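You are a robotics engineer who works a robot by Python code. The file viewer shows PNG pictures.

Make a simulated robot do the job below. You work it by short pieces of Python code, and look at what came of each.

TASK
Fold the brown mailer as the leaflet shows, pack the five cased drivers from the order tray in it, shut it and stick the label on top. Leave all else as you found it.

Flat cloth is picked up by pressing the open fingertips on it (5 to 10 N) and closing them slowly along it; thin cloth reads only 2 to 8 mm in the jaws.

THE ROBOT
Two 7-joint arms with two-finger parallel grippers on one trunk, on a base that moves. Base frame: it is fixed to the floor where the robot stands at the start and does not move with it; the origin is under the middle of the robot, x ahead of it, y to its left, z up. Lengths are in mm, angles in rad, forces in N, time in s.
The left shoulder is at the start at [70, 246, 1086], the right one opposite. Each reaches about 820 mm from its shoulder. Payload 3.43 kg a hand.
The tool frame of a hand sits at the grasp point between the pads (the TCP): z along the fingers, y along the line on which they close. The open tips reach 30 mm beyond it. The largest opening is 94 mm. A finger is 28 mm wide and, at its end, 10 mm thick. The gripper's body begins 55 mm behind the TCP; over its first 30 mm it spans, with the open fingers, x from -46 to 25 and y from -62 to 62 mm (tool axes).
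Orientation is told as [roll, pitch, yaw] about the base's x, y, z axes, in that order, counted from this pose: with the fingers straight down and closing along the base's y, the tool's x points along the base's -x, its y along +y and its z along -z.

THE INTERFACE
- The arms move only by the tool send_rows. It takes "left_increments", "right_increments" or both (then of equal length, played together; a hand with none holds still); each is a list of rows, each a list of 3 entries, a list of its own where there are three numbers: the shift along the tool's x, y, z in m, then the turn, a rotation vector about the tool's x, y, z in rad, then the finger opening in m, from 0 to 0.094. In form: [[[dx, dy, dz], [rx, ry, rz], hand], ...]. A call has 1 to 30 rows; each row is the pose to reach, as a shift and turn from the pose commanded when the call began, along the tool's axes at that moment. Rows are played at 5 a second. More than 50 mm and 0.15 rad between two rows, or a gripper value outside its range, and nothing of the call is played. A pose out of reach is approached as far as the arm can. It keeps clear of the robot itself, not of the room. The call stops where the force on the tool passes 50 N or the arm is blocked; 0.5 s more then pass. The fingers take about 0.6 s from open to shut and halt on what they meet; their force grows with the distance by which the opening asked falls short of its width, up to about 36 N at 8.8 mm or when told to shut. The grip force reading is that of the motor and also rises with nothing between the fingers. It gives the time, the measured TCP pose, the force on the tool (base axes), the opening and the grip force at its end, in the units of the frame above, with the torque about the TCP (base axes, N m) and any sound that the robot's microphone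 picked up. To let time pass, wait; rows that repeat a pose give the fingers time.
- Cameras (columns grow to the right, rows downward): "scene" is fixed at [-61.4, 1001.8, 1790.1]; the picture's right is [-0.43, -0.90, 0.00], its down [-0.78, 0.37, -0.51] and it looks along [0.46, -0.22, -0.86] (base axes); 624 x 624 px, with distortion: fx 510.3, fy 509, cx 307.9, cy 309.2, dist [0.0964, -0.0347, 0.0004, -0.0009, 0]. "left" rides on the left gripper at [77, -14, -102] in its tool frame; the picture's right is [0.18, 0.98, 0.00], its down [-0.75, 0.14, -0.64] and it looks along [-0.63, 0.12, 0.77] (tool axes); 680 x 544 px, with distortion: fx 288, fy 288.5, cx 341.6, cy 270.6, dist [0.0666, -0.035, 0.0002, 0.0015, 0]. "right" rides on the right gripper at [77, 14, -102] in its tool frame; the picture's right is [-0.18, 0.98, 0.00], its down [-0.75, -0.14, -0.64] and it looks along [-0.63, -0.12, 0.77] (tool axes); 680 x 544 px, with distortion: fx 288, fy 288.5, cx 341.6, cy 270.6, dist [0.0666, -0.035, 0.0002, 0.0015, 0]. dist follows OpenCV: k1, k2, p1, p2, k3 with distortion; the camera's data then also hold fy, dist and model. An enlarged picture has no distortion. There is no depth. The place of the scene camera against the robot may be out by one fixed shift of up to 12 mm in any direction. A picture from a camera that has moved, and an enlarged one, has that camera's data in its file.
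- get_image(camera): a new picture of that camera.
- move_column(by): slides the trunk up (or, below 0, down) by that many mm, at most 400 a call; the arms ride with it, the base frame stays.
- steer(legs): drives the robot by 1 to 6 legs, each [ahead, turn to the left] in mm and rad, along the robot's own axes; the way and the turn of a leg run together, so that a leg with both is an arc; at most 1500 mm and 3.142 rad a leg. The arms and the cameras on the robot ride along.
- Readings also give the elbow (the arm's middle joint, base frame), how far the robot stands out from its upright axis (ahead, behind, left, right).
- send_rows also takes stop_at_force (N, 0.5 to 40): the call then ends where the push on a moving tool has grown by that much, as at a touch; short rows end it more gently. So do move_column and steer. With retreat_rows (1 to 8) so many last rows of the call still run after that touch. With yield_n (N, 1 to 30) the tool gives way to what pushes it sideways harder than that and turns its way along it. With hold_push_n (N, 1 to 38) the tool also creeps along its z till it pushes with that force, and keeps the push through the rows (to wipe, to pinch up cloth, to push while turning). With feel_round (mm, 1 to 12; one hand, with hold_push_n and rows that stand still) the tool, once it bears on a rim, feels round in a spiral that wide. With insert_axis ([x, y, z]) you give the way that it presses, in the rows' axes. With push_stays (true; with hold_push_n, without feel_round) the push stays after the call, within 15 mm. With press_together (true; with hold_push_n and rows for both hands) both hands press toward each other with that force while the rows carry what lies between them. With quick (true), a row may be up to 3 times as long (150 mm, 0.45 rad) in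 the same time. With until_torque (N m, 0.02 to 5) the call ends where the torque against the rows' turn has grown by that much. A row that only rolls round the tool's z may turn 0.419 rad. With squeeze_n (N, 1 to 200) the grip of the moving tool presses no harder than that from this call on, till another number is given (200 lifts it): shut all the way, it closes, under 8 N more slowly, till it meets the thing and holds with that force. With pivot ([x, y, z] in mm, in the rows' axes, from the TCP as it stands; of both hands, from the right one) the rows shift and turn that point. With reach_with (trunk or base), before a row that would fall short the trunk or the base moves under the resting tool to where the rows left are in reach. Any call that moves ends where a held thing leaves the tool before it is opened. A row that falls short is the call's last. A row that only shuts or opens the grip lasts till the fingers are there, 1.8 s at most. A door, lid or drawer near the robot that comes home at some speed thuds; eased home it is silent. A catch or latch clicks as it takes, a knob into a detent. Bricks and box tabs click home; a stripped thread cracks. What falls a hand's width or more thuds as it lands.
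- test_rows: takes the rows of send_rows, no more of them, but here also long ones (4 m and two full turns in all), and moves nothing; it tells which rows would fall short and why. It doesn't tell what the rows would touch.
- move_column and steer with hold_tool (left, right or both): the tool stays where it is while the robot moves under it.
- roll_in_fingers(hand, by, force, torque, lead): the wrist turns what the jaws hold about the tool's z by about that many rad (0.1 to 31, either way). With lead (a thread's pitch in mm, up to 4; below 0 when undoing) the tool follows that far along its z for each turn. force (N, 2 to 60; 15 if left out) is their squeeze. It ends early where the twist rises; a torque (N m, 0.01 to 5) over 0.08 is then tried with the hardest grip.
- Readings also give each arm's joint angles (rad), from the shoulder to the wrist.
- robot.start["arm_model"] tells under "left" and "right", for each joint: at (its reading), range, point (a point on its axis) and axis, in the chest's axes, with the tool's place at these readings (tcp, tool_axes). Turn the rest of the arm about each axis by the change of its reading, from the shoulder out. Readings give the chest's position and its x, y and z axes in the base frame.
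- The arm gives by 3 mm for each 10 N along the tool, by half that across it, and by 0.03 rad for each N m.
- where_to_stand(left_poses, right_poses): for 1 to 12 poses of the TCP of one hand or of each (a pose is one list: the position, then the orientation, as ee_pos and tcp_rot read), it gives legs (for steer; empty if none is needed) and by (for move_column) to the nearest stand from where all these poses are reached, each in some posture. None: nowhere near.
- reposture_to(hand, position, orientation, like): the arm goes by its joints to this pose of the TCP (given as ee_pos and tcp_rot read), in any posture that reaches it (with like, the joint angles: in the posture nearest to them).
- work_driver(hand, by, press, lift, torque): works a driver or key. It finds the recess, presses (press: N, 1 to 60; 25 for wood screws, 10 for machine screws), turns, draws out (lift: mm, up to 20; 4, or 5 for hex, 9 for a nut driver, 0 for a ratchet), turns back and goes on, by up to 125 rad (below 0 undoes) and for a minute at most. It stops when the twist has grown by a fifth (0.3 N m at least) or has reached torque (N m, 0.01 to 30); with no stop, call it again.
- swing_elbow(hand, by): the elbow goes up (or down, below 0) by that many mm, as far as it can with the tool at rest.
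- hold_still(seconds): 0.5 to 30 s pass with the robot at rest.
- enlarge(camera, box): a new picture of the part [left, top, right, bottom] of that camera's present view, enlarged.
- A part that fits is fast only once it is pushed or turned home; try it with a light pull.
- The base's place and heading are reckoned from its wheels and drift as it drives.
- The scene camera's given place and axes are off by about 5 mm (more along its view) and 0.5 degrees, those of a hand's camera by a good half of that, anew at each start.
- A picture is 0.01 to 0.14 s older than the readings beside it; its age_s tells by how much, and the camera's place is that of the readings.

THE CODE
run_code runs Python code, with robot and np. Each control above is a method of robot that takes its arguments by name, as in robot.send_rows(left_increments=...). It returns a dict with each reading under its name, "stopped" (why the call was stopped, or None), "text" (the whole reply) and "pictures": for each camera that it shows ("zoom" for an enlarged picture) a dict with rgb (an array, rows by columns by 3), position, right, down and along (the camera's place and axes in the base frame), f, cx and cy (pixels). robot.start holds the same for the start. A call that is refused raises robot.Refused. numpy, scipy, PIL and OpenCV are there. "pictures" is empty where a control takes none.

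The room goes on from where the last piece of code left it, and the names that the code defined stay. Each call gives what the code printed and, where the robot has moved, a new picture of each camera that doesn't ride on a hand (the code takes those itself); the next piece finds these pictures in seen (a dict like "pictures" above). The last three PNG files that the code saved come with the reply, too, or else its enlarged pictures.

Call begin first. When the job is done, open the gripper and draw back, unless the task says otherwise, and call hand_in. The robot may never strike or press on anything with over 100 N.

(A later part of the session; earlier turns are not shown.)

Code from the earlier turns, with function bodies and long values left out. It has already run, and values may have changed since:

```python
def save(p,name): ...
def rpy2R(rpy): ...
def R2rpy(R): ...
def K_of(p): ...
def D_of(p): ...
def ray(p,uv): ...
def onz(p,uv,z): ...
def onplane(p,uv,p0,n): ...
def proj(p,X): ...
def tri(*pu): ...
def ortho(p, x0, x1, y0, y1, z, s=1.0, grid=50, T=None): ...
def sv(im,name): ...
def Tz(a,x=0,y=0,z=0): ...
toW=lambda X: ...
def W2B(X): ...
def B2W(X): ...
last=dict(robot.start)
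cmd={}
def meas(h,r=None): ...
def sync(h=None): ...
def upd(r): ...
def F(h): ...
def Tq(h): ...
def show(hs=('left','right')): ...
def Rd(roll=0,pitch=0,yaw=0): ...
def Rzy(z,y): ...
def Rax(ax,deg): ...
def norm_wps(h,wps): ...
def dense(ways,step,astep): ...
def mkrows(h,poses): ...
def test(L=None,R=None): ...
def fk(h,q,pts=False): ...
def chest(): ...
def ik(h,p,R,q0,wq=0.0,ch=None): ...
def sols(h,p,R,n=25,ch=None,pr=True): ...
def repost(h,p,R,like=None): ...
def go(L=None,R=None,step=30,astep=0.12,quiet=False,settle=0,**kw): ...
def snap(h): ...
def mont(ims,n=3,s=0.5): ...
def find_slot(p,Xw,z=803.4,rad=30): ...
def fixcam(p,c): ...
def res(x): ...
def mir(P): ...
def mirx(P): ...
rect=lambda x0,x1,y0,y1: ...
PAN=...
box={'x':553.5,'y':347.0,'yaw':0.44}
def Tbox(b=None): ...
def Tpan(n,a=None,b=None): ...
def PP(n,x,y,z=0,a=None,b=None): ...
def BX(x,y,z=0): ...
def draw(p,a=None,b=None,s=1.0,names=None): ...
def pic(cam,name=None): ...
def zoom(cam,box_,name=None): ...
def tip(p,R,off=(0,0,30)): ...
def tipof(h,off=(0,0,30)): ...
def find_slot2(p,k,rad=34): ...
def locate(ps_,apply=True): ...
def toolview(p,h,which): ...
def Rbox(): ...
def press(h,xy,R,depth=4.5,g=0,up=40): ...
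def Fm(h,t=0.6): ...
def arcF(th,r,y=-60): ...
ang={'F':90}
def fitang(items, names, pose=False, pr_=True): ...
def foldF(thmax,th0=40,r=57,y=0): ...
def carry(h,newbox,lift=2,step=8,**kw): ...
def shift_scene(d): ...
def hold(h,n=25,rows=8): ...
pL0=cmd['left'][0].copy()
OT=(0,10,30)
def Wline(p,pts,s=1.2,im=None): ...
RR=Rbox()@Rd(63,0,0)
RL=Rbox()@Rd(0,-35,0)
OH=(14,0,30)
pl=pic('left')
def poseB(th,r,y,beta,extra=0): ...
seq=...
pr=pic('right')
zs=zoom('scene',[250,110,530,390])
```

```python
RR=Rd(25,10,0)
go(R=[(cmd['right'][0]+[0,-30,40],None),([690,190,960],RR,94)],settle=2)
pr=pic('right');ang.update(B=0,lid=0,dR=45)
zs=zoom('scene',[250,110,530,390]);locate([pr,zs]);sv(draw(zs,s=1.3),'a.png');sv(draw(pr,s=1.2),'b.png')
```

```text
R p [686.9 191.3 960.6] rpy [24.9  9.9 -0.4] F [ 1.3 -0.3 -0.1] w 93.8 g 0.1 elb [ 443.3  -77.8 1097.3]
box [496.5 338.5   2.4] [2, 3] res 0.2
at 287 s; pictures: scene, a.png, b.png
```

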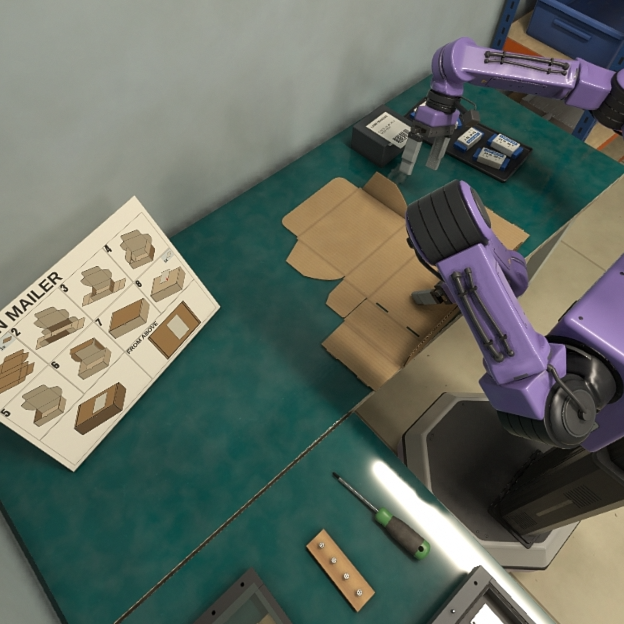

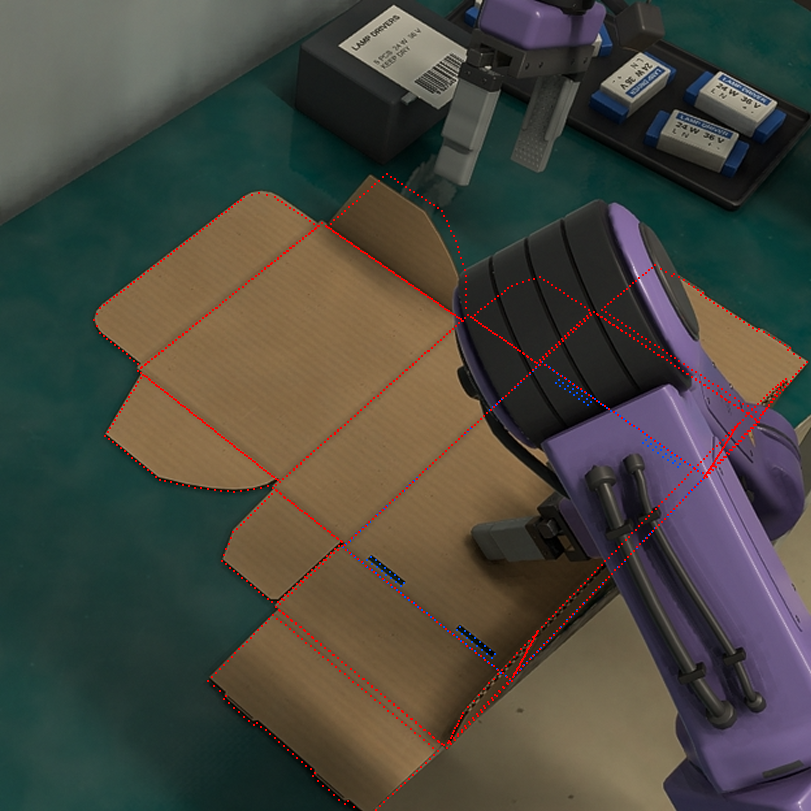

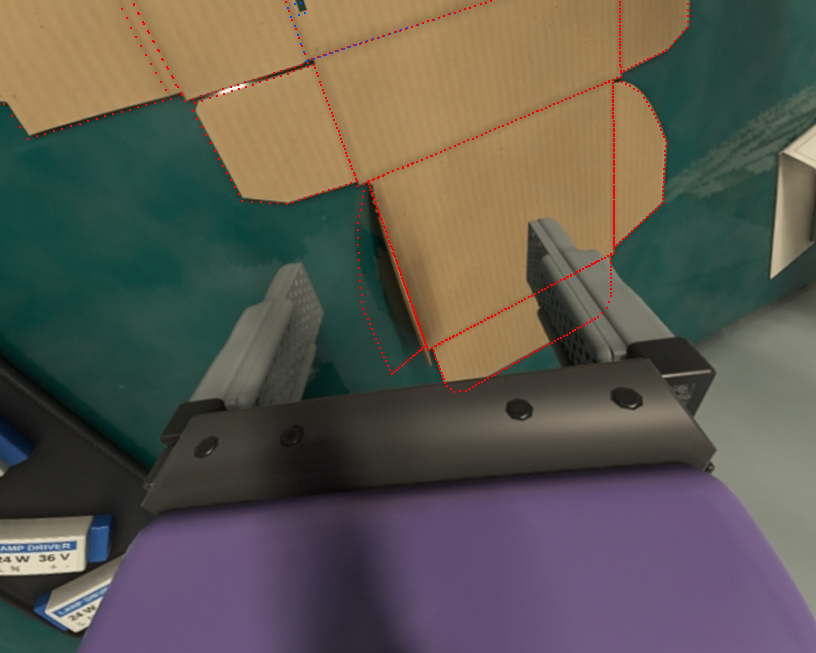

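```python
fitang([(zs,(371/1.3,177/1.3),'dR',(286,-180))],['dR'])
go(L=(cmd['left'][0]+[0,0,-3],None),settle=2)
def gripPose(n,xy,zdir,ydir,a=None,g=None,off=0):
    T=Tpan(n,a);R=T[:3,:3]@Rzy(zdir,ydir);return (tip(PP(n,*xy,off,a=a),R),R,g)
gp=lambda a,y=-158,g=None: gripPose('dR',(245,y),[0,1,0],[0,0,1],dict(ang,**a),g)
go(R=[gp({},-215,30)],settle=1)
go(R=[gp({},-158,30)],step=8,settle=2)
pr=pic('right');sv(draw(pr,s=1.2),'a.png')
test(R=[gp(a) for a in (dict(B=30,dR=40),dict(B=60,dR=20),dict(B=90,dR=0),dict(B=127,lid=-45,dR=0),dict(B=90,lid=-10,dR=0),dict(B=90,lid=-10,dR=-38))])
```

```text
{'dR': np.float64(70.4)} {'x': np.float64(496.5), 'y': np.float64(338.5), 'yaw': np.float64(2.3)} res [-0.7 -1.8]
L p [481.9 345.9 835.4] rpy [  0.  -35.9   0.5] F [ 0.9  3.4 25.2] w 80.0 g 0.1 elb [ 421.5  541.1 1254.1]
R p [745.5 190.7 924.8] rpy [19.5  0.1  2.4] F [ 0.3 -0.2 -0.3] w 30.1 g 0.1 elb [ 457.5  -38.4 1088. ]
R p [744.8 209.9 871.1] rpy [19.5 -0.   2.4] F [ 0.  -0.2  0.1] w 30.1 g 0.0 elb [ 464.6  -31.2 1063.5]
every row is in reach
at 291 s; pictures: scene, a.png
```

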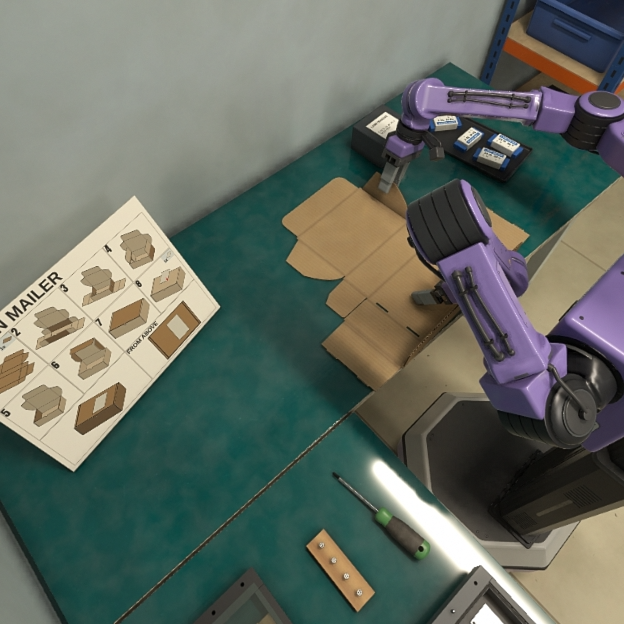

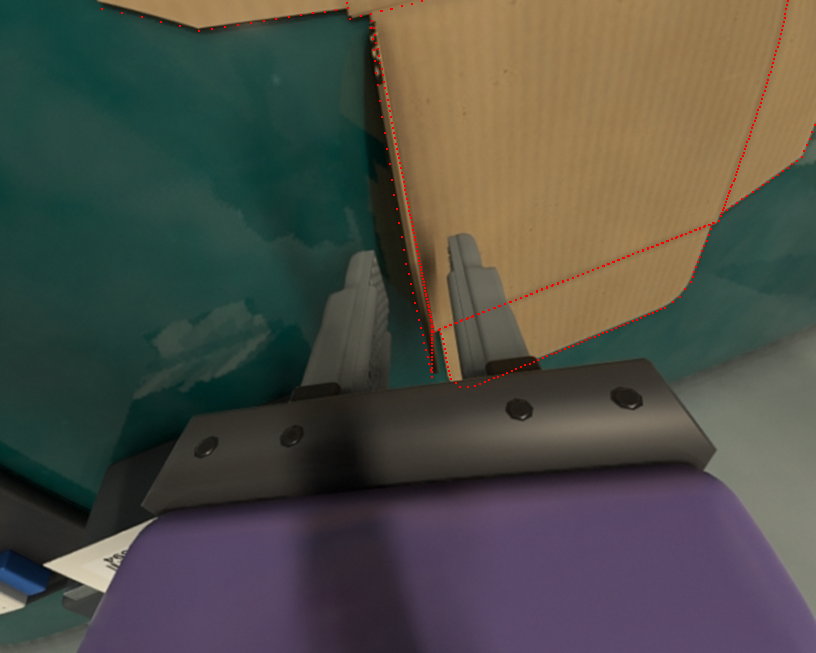

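```python
def swing(h,posefn,target,dmax=4,**kw):
    a0={k:ang.get(k,0) for k in target};n=max(1,int(np.ceil(max(abs(target[k]-a0[k]) for k in target)/dmax)))
    w=[posefn({k:a0[k]+(target[k]-a0[k])*i/n for k in target}) for i in range(1,n+1)]
    r=go(**{'L' if h=='left' else 'R':w},quiet=True,settle=1,**kw);ang.update(target)
    print({k:round(float(v)) for k,v in target.items()},'F',F(h),'T',Tq(h).round(2).tolist(),'w',last[h+'_width'],'other',F('left' if h=='right' else 'right'));return r
go(R=(None,None,0),squeeze_n=200,settle=3)
for t in (dict(B=12,dR=60),dict(B=30,dR=45),dict(B=60,dR=20),dict(B=90,dR=0)):
    swing('right',gp,t)
    if np.linalg.norm(F('right'))>14: break
zs=zoom('scene',[250,80,530,360]);sv(draw(zs,s=1.3),'a.png');pr=pic('right');sv(draw(pr,s=1.2),'b.png')
```

```text
R p [744.4 209.9 872.1] rpy [19.5  0.   2.3] F [-1.  -0.4 -0.4] w 1.8 g 35.5 elb [ 463.5  -28.3 1059.6]
{'B': 12, 'dR': 60} F [-0.8 -1.3 -3.1] T [-0.13, -0.17, -0.05] w 1.8 other [ 0.4  3.6 24.5]
{'B': 30, 'dR': 45} F [-2.4  2.4 -7.4] T [-0.21, -0.15, -0.07] w 1.8 other [ 3.1  3.1 27.5]
{'B': 60, 'dR': 20} F [ -3.3  -0.3 -11.6] T [-0.12, -0.05, -0.26] w 1.8 other [ 2.3  5.4 29.2]
{'B': 90, 'dR': 0} F [  2.4  -2.4 -12.2] T [-0.28, -0.13, -0.19] w 1.8 other [-3.8  5.9 31.6]
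at 300 s; pictures: scene, a.png, b.png
```

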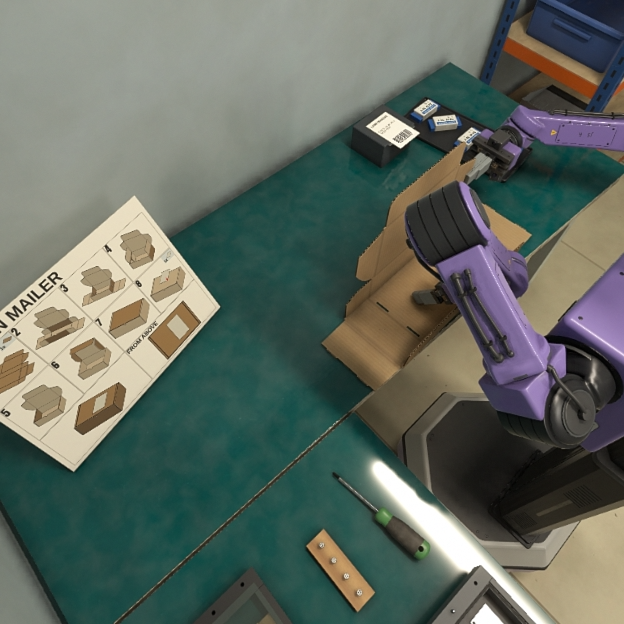

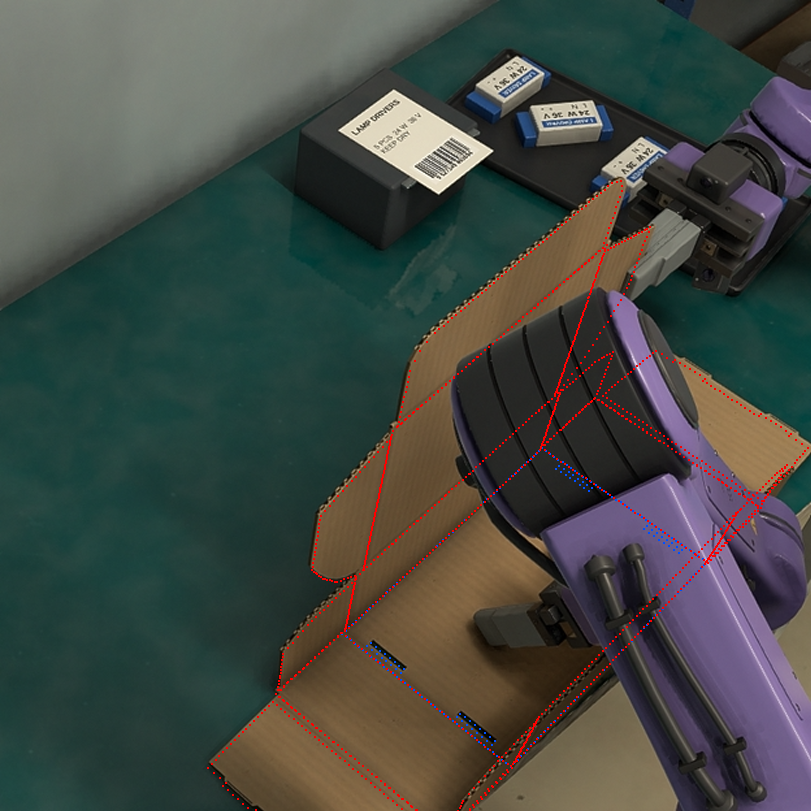

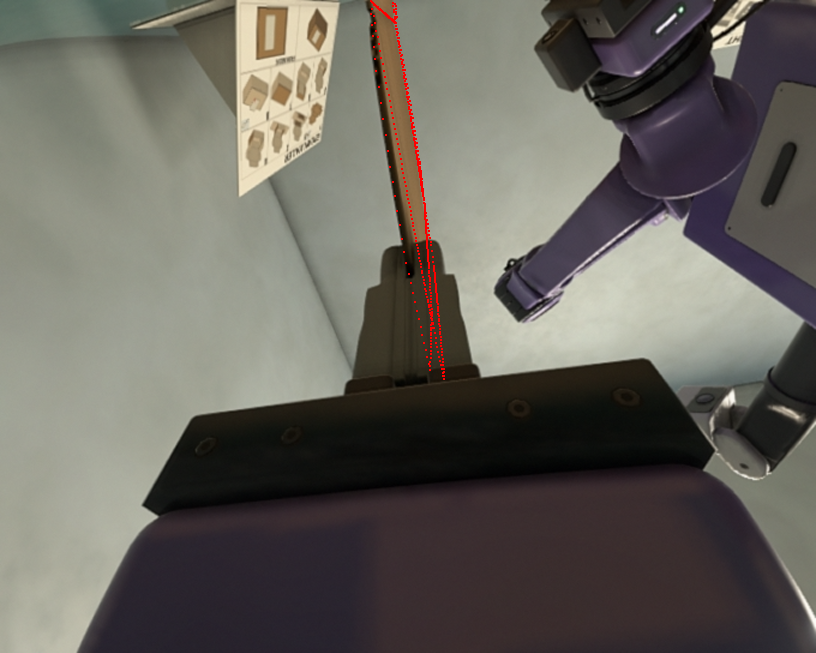

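```python
GS=[242.5]
gp=lambda a,y=-158,g=None: gripPose('dR',(GS[0],y),[0,1,0],[0,0,1],dict(ang,**a),g)
go(R=gp({}),settle=2)
for t in (dict(B=100,lid=-12),dict(B=110,lid=-25),dict(B=120,lid=-37),dict(B=128,lid=-46)):
    swing('right',gp,t)
    if np.linalg.norm(F('right'))>18: break
zs=zoom('scene',[250,130,530,410]);locate([zs],False);sv(draw(zs,s=1.3),'a.png');pr=pic('right');sv(draw(pr,s=1.2),'b.png')
```

```text
R p [583.7 152.7 964.9] rpy [-46.4 -89.6 138.4] F [  2.2  -3.3 -11.5] w 1.8 g 35.8 elb [ 295.  -186.  1008.9]
{'B': 100, 'lid': -12} F [  5.3  -3.2 -11. ] T [-0.21, -0.53, -0.38] w 1.9 other [-3.5  3.8 27.2]
{'B': 110, 'lid': -25} F [ 8.  -7.5 -7.5] T [0.03, -0.87, -0.58] w 1.7 other [-4.6  4.9 27. ]
{'B': 120, 'lid': -37} F [ 8.  -7.4 -0.2] T [-0.14, -0.98, -0.59] w 2.1 other [-4.2  4.3 26.7]
{'B': 128, 'lid': -46} F [ 6.7 -7.8  4.4] T [-0.13, -0.82, -0.44] w 1.9 other [-3.3  4.1 25.6]
box [494.6 336.9   1.4] [2, 3] res 0.1
at 304 s; pictures: scene, a.png, b.png
```

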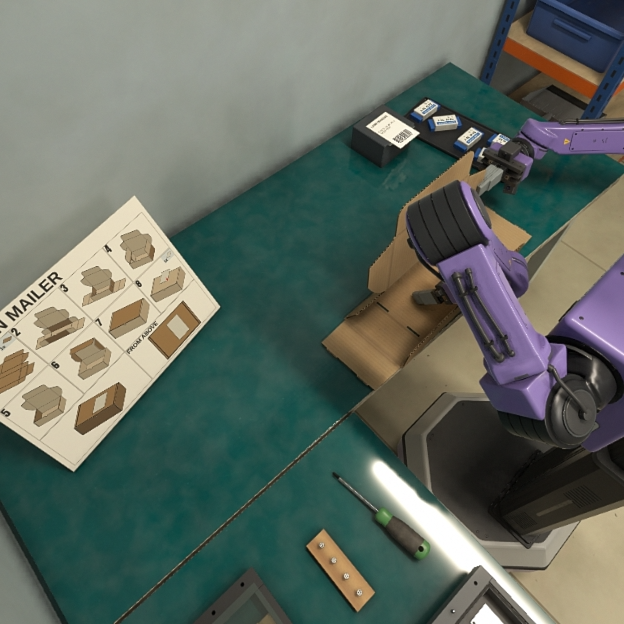

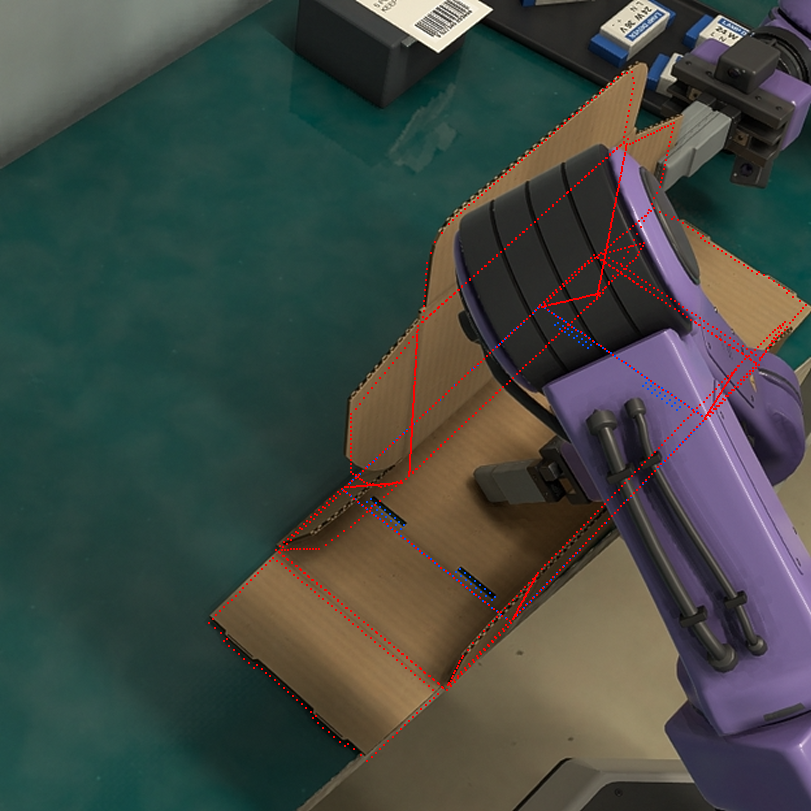

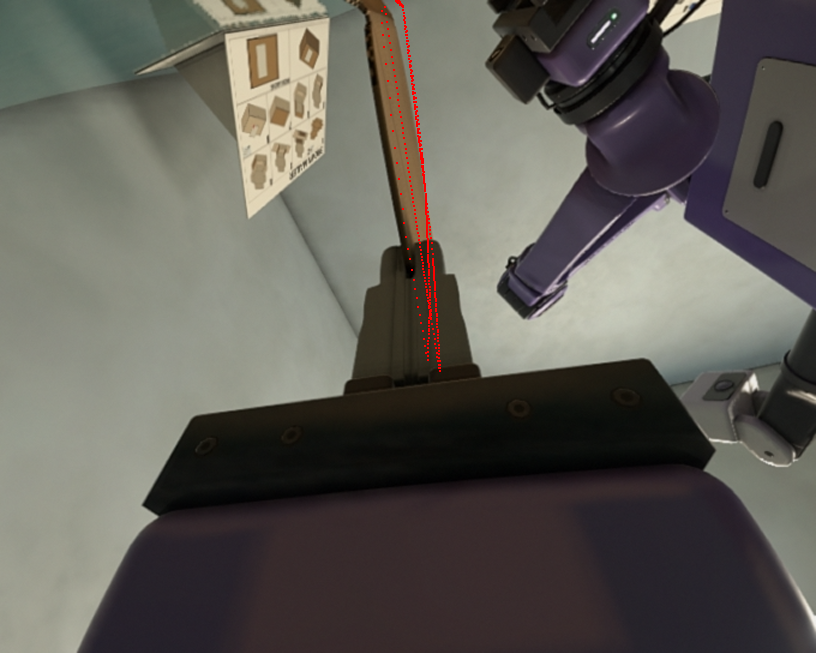

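```python
z2=zoom('scene',[335,260,425,350])
bx=dict(box);locate([z2]);cmdang=dict(ang)
fitang([(zs,(310/1.3,541/1.3),'eBL',(139,200)),(zs,(347/1.3,402/1.3),'dL',(286,180)),(zs,(346/1.3,456/1.3),'dL',(225,180))],['B','lid'])
sv(draw(z2,s=1.5),'a.png');print(ang)
```

```text
box [494.2 337.1   1.4] [2, 3] res 0.2
{'B': np.float64(120.3), 'lid': np.float64(-36.9)} {'x': np.float64(494.2), 'y': np.float64(337.1), 'yaw': np.float64(1.4)} res [ 2.9 -2.9  0.4 -1.2 -0.4  1.8]
{'F': 88, 'B': np.float64(120.33071136201896), 'lid': np.float64(-36.936072645989164), 'dR': 0}
at 304 s; pictures: a.png
```

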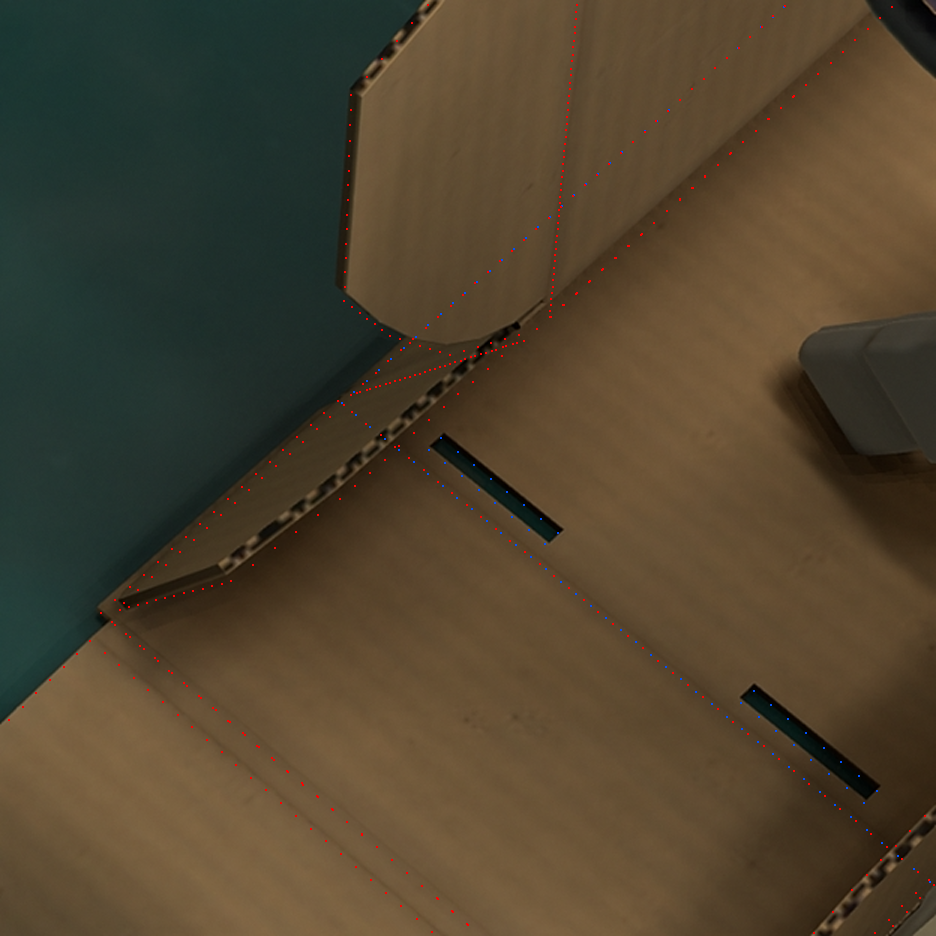

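```python
newbox=dict(box);box.update(bx);ang.update(cmdang)
swing('right',gp,dict(B=139,lid=-60))
z2=zoom('scene',[335,260,425,350]);sv(draw(z2,a=dict(ang,B=129,lid=-48),b=newbox,s=1.3),'a.png')
swing('right',gp,dict(B=115,lid=-35));box.update(x=495.3,y=337.7,yaw=1.8)
swing('right',gp,dict(B=92,lid=-12))
swing('right',gp,dict(dR=-20));swing('right',gp,dict(dR=-42));swing('right',gp,dict(dR=-3))
go(R=(None,None,40),settle=3)
pr=pic('right');sv(draw(pr,s=1.2),'b.png')
zs=zoom('scene',[250,100,530,380]);locate([zs]);sv(draw(zs,s=1.3),'c.png')
```

```text
!! off right [ 0.2 -2.9  9.5] 0.033
{'B': 139, 'lid': -60} F [ 4.7 -8.5  5.9] T [-0.08, -0.6, -0.29] w 2.0 other [-1.9  4.8 24.7]
{'B': 115, 'lid': -35} F [ 4.7 -7.7 -6.2] T [0.06, -0.44, -0.39] w 2.0 other [-3.3  5.3 26.9]
{'B': 92, 'lid': -12} F [  0.5  -0.1 -10.6] T [-0.08, -0.02, -0.13] w 1.9 other [-1.7  5.  27.3]
{'dR': -20} F [  0.3  -2.7 -11. ] T [-0.17, -0.31, -0.05] w 1.9 other [-1.4  5.1 26.2]
{'dR': -42} F [ 0.1 -2.4 -9.1] T [-0.21, -0.43, 0.03] w 1.9 other [-0.8  3.4 26.4]
{'dR': -3} F [ -1.3  -3.  -11.3] T [-0.21, -0.13, -0.1] w 1.9 other [-1.5  4.1 26.9]
STOP stopped in row 1 (left hand): the force on the tool passed its limit at 65 N (the readings are from after the 
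R p [597.5 153.4 962. ] rpy [ 92.4 -79.8   2.2] F [ 0.9  0.  -1. ] w 39.8 g 0.2 elb [ 311.4 -179.3 1006.7]
box [496.3 337.2   2.2] [2, 3] res 0.2
at 316 s; hardest force stop 65 N; pictures: scene, a.png, b.png, c.png
```

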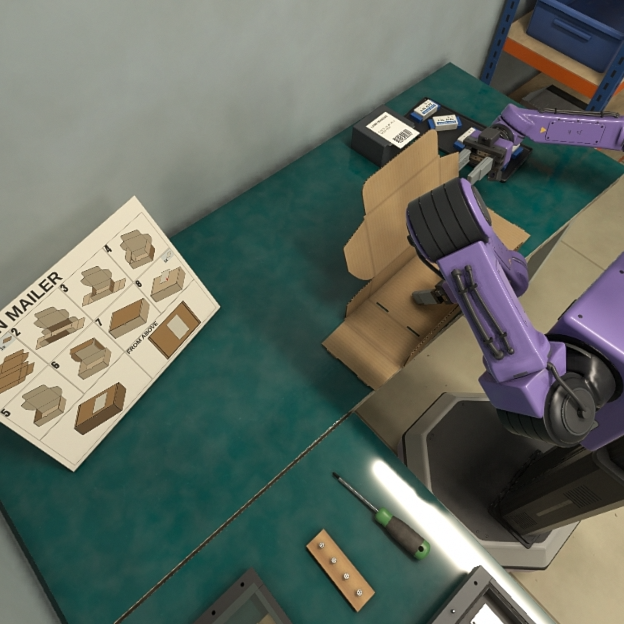

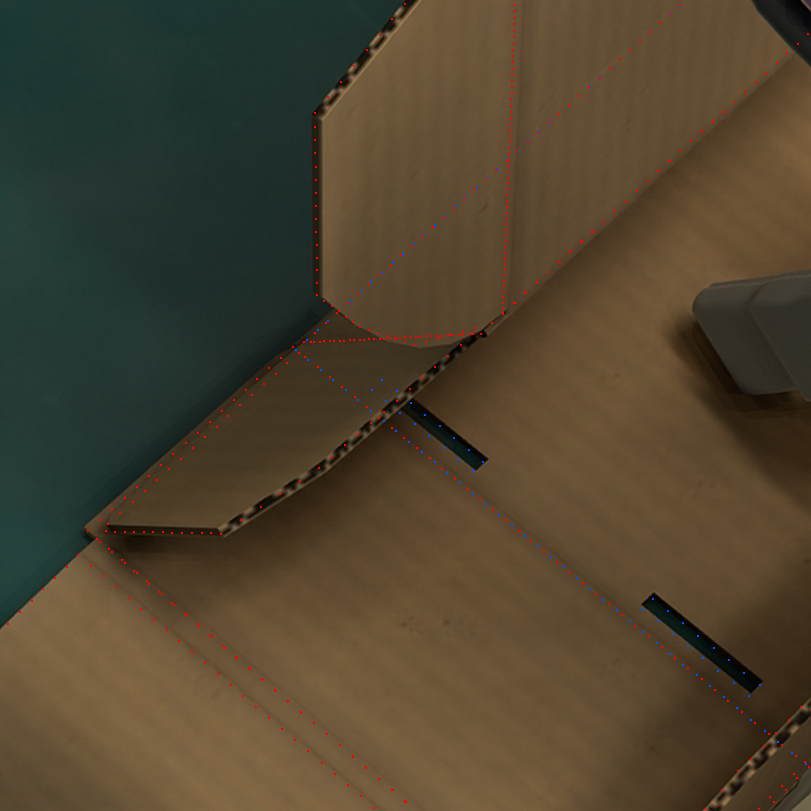

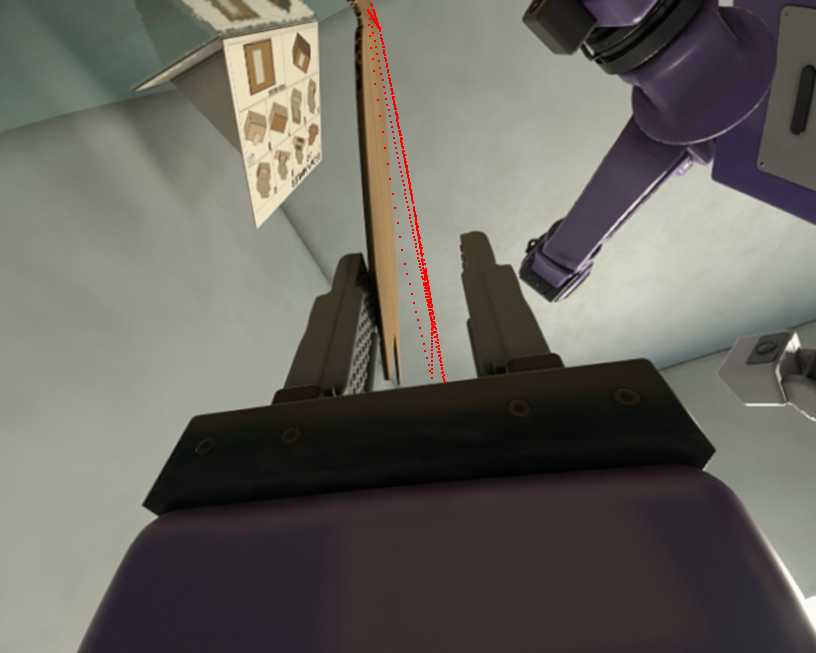

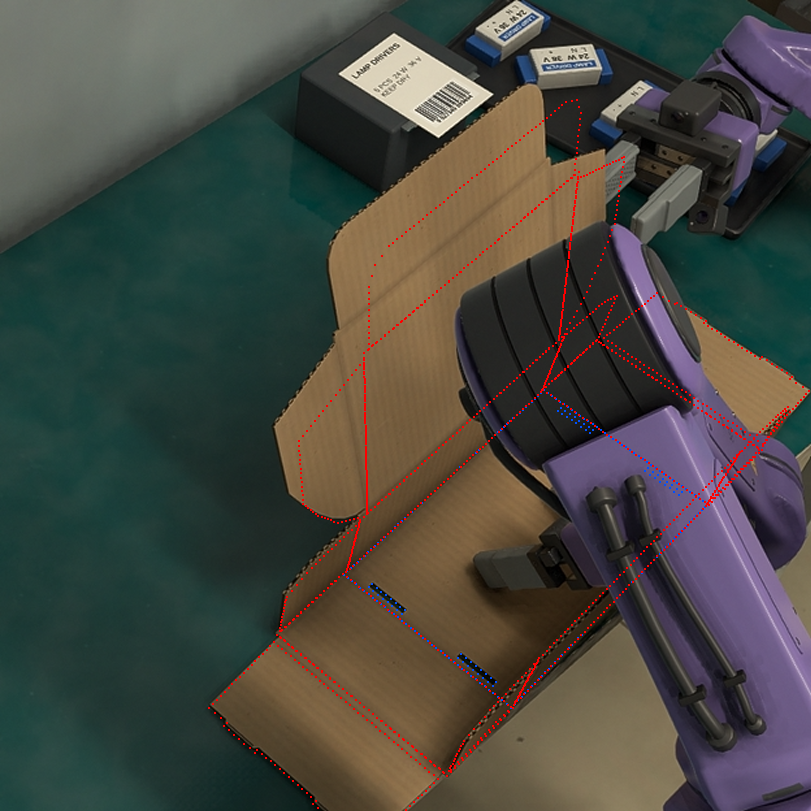

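```python
print(last['text'][-500:]);sync();show()
go(R=(cmd['right'][0]+[4,-60,0],None),step=12,quiet=True)
p,R=cmd['left'];go(L=[(p+[0,0,15],R),(p+[10,0,100],R)],step=12,quiet=True)
go(L=([480,560,1000],Rd(0,-10,-50),94),R=([520,110,1000],Rd(30,-20,30),94))
pl=pic('left');pr=pic('right');zs=zoom('scene',[270,110,550,390]);locate([pl,pr,zs])
ang.update(B=89,lid=-20,dR=0)
sv(draw(pl,s=1.2),'a.png');sv(draw(pr,s=1.2),'b.png');sv(draw(zs,s=1.4),'c.png');print(last['left_joint angles'],last['right_joint angles'])
```

```text
a turn about the tool's z of: [4.363, -2.094]
trunk travel left (down, up): [-668.0, 172.0]
robot x, y, heading: [12.7, 336.1, 0.322]
stands out: [541.0, 272.0, 312.0, 573.0]
chest position: [15.2, 338.5, 1088.2]
chest axes: [[0.9471, 0.3209, -0.0005], [-0.3209, 0.9471, 0.0006], [0.0007, -0.0004, 1.0]]
stops so far: 1, the hardest at 65 N
stopped in row 1 (left hand): the force on the tool passed its limit at 65 N (the readings are from after the stop); the commanded pose is now the measured one
L p [480.5 345.2 835.2] rpy [ -0.  -35.8   0.3] F [-0.5 -0.5  2.6] w 80.1 g 0.2 elb [ 421.3  543.9 1255.3]
R p [597.5 153.4 962. ] rpy [ 92.4 -79.8   2.2] F [ 0.9  0.  -1. ] w 39.8 g 0.2 elb [ 311.4 -179.3 1006.7]
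L p [479.5 560.2 998.5] rpy [ -0.2 -10.  -50.2] F [-0.   0.6 -0.3] w 93.8 g 0.2 elb [ 241.3  841.6 1164.7]
R p [518.4 110.4 999.6] rpy [ 29.7 -20.3  30.2] F [ 0.2  0.8 -0.3] w 93.8 g 0.0 elb [ 263.3 -209.5 1081.8]
box [494.9 336.9   2. ] [2, 0, 1] res 1.1
[2.679, 1.314, 0.777, 2.368, -0.677, -1.724, 0.597] [1.321, 1.426, 2.044, 2.194, -0.571, -1.58, 0.62]
at 324 s; pictures: scene, a.png, b.png, c.png
```

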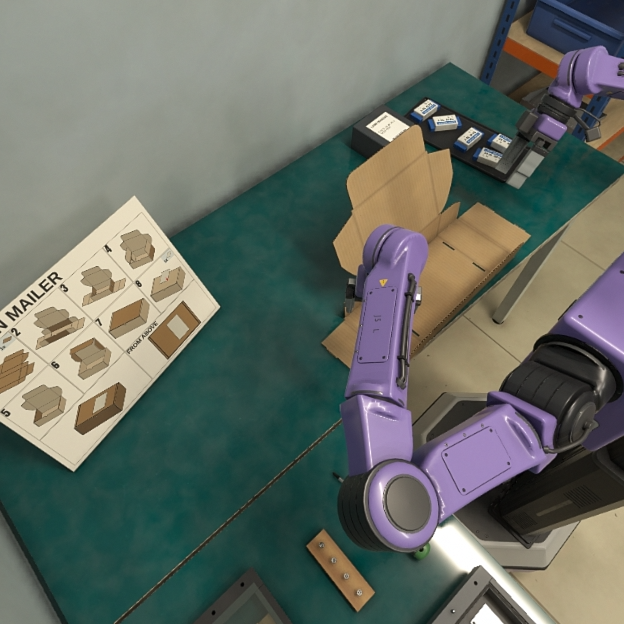

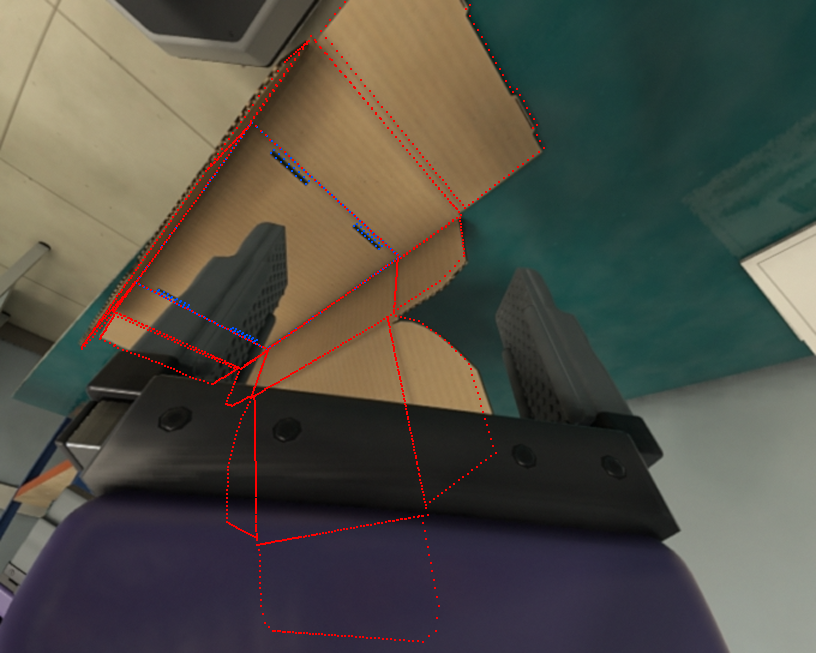

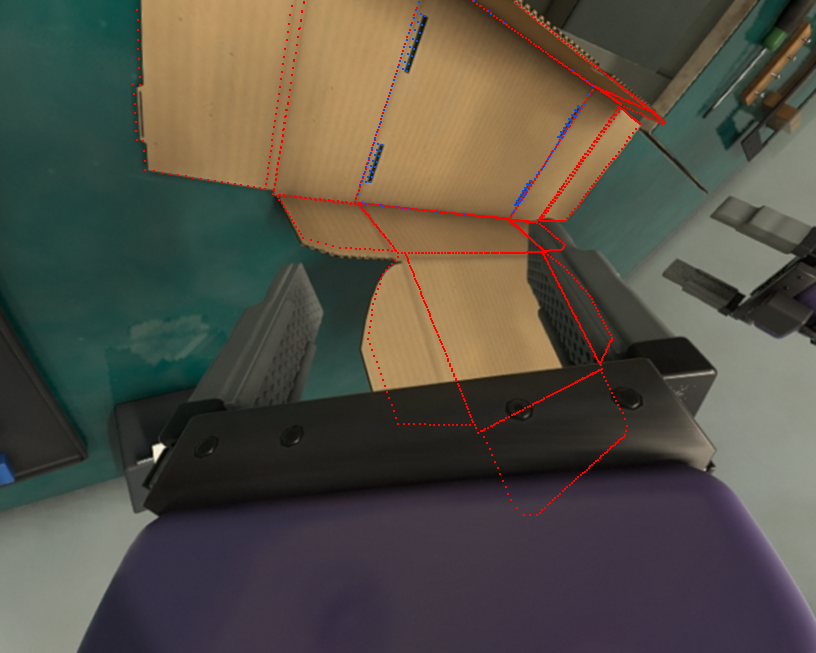

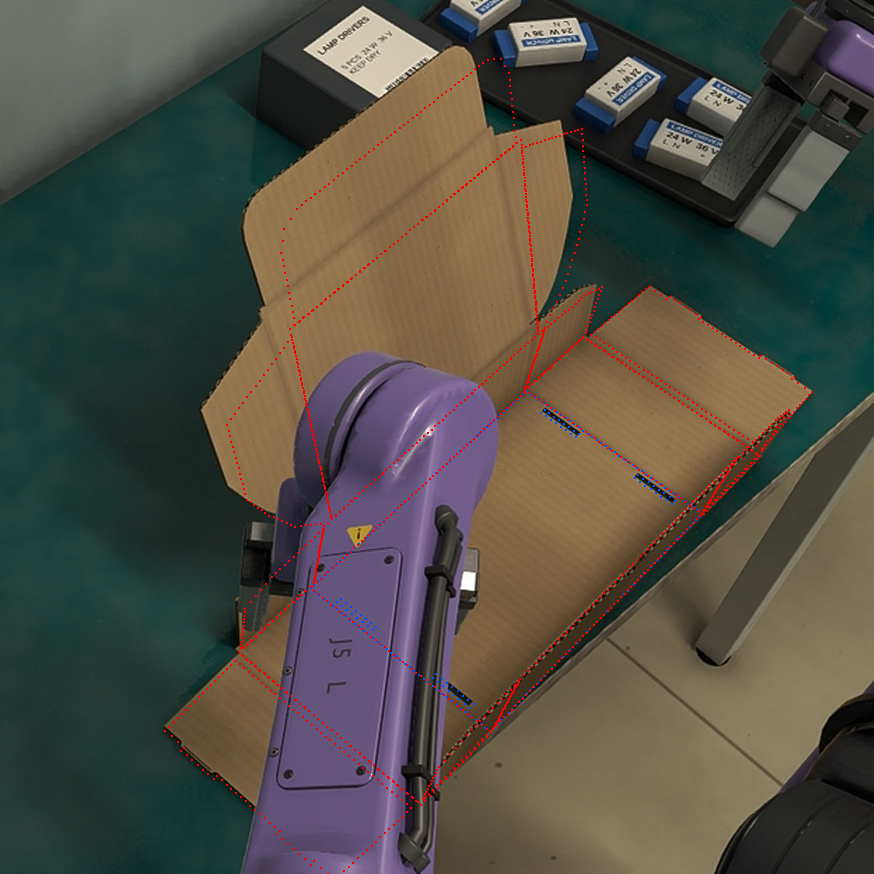

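```python
def Tpan(n,a=None,b=None):
    a=ang if a is None else a
    par,hp,d,_=PAN[n]
    if par is None: return Tbox(b)
    ax=np.cross([d[0],d[1],0],[0,0,1.]);R=Rax(ax,a.get(n,0));T=np.eye(4);T[:3,:3]=R;h=np.array([*hp,0.8]);T[:3,3]=h-R@h
    return Tpan(par,a,b)@T
ang.update(B=87,F=88)
fitang([(zs,(202/1.4,410/1.4),'dL',(286,180)),(zs,(262/1.4,308/1.4),'lid',(314,115)),(zs,(560/1.4,121/1.4),'dR',(286,-180))],['lid','dR'])
r=upd(robot.move_column(by=130));sync()
TIPC=np.array([[sx*14,sy*10,30] for sx in(-1,1) for sy in(-1,1)],float)
def earPose(n,psi,r=52,z=33,tilt=42,gap=0.0):
    s=1 if n[2]=='L' else -1; f=1 if n[1]=='B' else -1
    a=dict(ang);a[n]=psi;T=Tpan(n,a);nin=T[:3,2]
    yaw=np.clip(psi-90,0,40)*0.55*s*f
    R=Rbox()@Rax([0,0,1],yaw)@Rd(-s*tilt,0,0)
    C=PP(n,f*(81+z),s*(123+r),-1.1-gap,a=a)
    e=np.array([0,-s*10,30.]);h=max((TIPC-e)@R.T@nin)
    return (C-h*nin-R@e,R,0)
RL=Rbox()@Rd(0,0,0)
go(L=(tip(BX(0,45,130),RL),RL,60),R=(earPose('eBR',0,r=110,z=80,gap=12)),quiet=True)
press('left',(0,45),RL,depth=4,g=60,up=60)
test(R=[earPose('eBR',p) for p in (0,45,90,128)])
go(R=[earPose('eBR',0,r=100,z=45,gap=8),earPose('eBR',0,r=56,gap=8)],step=12,settle=1)
pr=pic('right');sv(draw(pr,s=1.2),'a.png')
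```

```text
{'lid': np.float64(-26.1), 'dR': np.float64(3.4)} {'x': np.float64(494.9), 'y': np.float64(336.9), 'yaw': np.float64(2.0)} res [-0.2  2.4 -1.8  6.8 -0.1  0.9]
L p [494.5 383.  833.3] rpy [ 0.  -0.1  1.9] F [-0.6  0.8 11.3] w 60.3 g 0.6 elb [ 465.7  596.6 1282.5]
every row is in reach
R p [607.1 132.2 852.1] rpy [41.8 -0.1  1.9] F [-0.3 -2.9  0.9] w 0.0 g 27.4 elb [ 342.2 -153.3 1108.6]
at 333 s; pictures: scene, a.png
```

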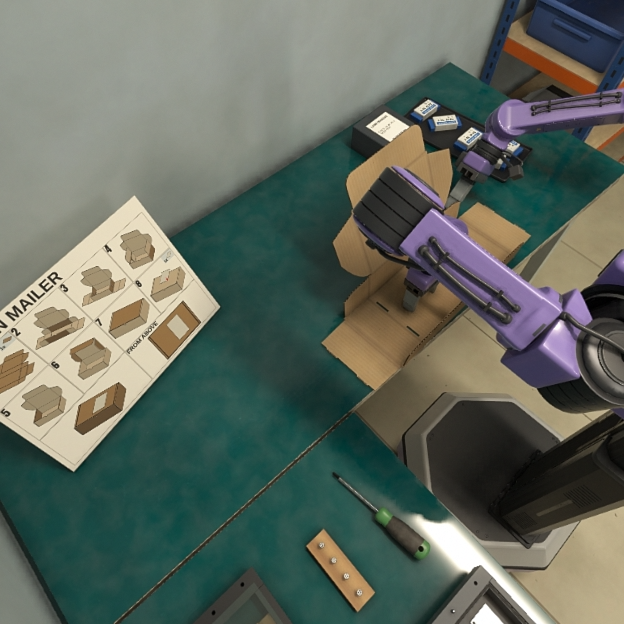

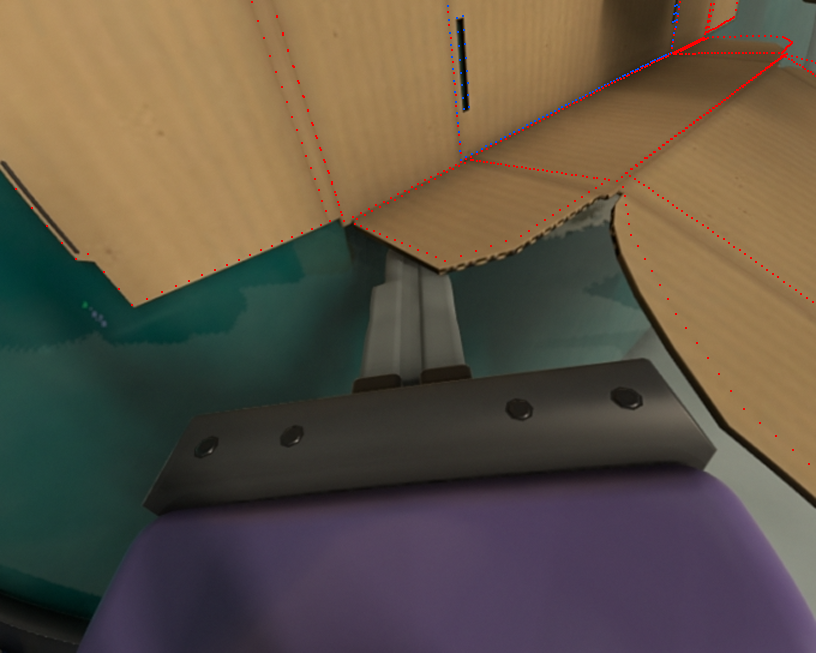

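```python
print(Fm('right'),Tq('right').round(2).tolist())
zs=zoom('scene',[390,110,540,260]);sv(draw(zs,s=1.4),'a.png');pr=pic('right');sv(draw(pr,s=1.2),'b.png')
```

```text
[-0.3 -4.7  0.8] [0.02, -0.01, 0.07]
at 333 s; pictures: scene, a.png, b.png
```

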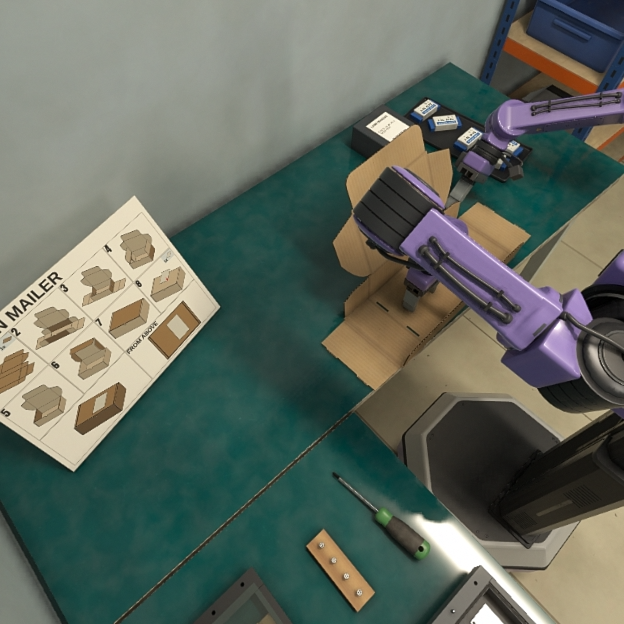

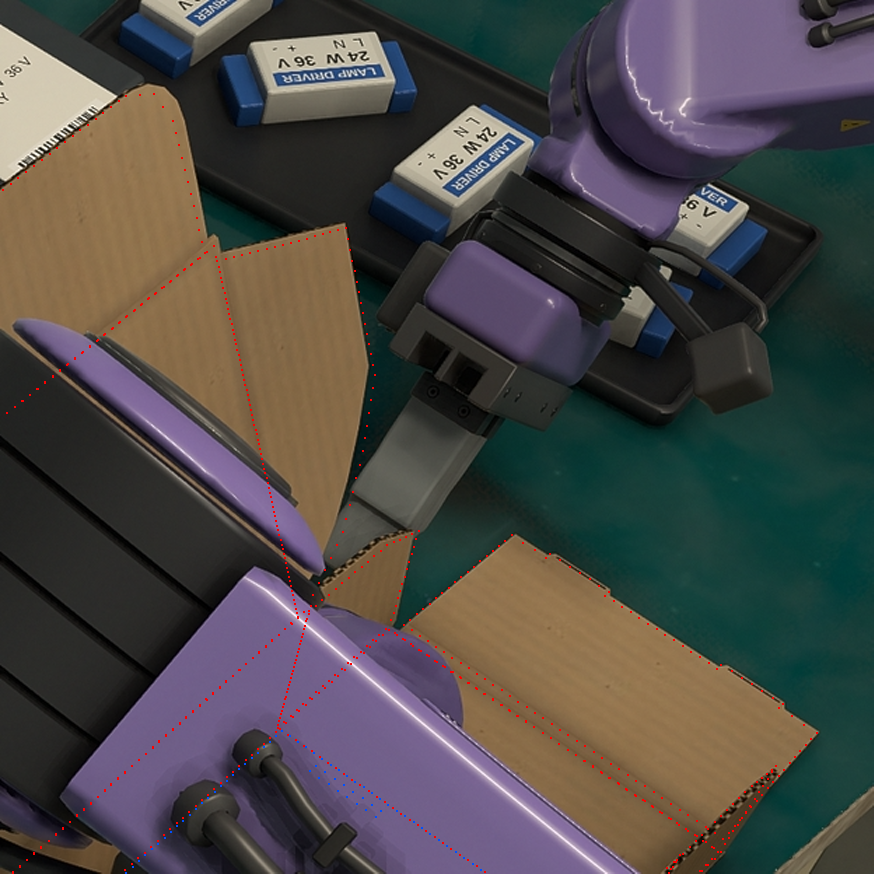

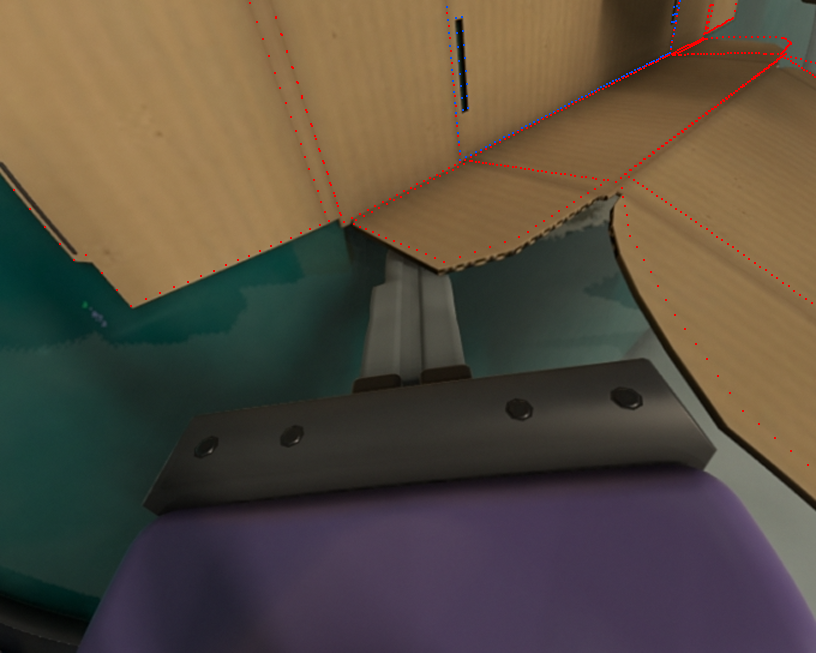

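```python
go(R=[earPose('eBR',0,r=66,gap=8),earPose('eBR',0,r=66,gap=14)],step=6,settle=2)
pr=pic('right');zs=zoom('scene',[320,200,540,420]);locate([pr,zs])
go(R=[earPose('eBR',0,r=56,gap=12)],step=6,settle=2)
def foldEar(n,pmax,p0=0,rfun=lambda p:56-6*min(p,90)/90):
    h='left' if n[2]=='L' else 'right';k=h[0].upper()
    marks=[p for p in (20,45,70,95,112) if p0<p<pmax]+[pmax];a=p0
    for b in marks:
        go(**{k:[earPose(n,p,r=rfun(p)) for p in np.linspace(a,b,5)[1:]]},step=8,quiet=True);print(b,F(h),end=' | ');a=b
        if np.linalg.norm(F(h))>7: print('HIGH');break
    ang[n]=a;print()
foldEar('eBR',126)
pr=pic('right');sv(draw(pr,s=1.2),'a.png')
```

```text
R p [612.1 124.  850.8] rpy [42.  -0.1  1.9] F [0.2 0.2 0.1] w 0.0 g 27.2 elb [ 343.3 -149.2 1111.5]
box [495.8 336.7   1.7] [2, 3] res 0.3
R p [610.1 133.7 849.1] rpy [41.9 -0.2  1.4] F [ 0.8  0.1 -0.8] w 0.0 g 26.7 elb [ 343.3 -149.2 1111.5]
20 [ 2.2  0.3 -0.2] | 45 [1.  0.5 0.6] | 70 [ 1.  -1.4  1.3] | 95 [ 0.6 -0.7  0.6] | 112 [-0.5 -0.6  0.8] | 126 [ 0.2 -1.3  1.3] |
at 344 s; pictures: scene, a.png
```

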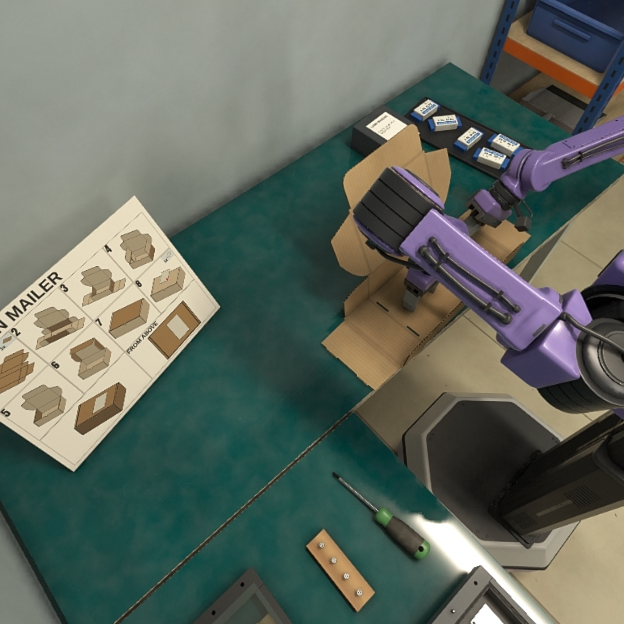

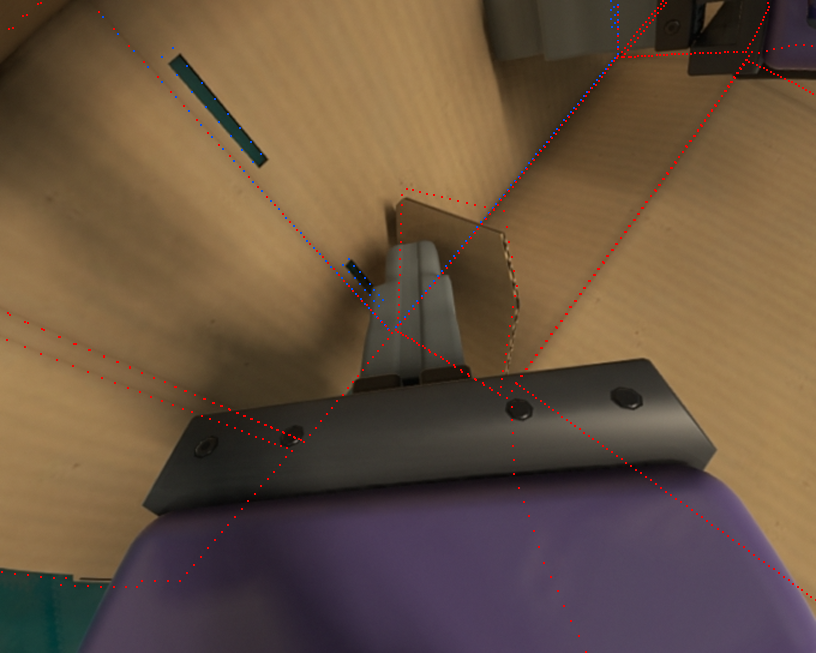

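```python
fitang([(pr,(402/1.2,199/1.2),'eBR',(85,-199)),(pr,(503/1.2,233/1.2),'eBR',(139,-200))],['eBR','B'])
ang['B']=86
def relEar(n,p0):
    k='L' if n[2]=='L' else 'R'
    go(**{k:[earPose(n,p,r=50) for p in np.linspace(p0,90,5)[1:]]+[earPose(n,90,r=50,gap=25),earPose(n,90,r=55,z=70,gap=50)]},step=10,quiet=True,settle=1)
relEar('eBR',126);ang['eBR']=85
pr=pic('right');sv(draw(pr,s=1.2),'a.png')
```

```text
{'eBR': np.float64(119.1), 'B': np.float64(81.5)} {'x': np.float64(495.8), 'y': np.float64(336.7), 'yaw': np.float64(1.7)} res [-3.6 -1.6  2.9 -0.4]
at 347 s; pictures: scene, a.png
```

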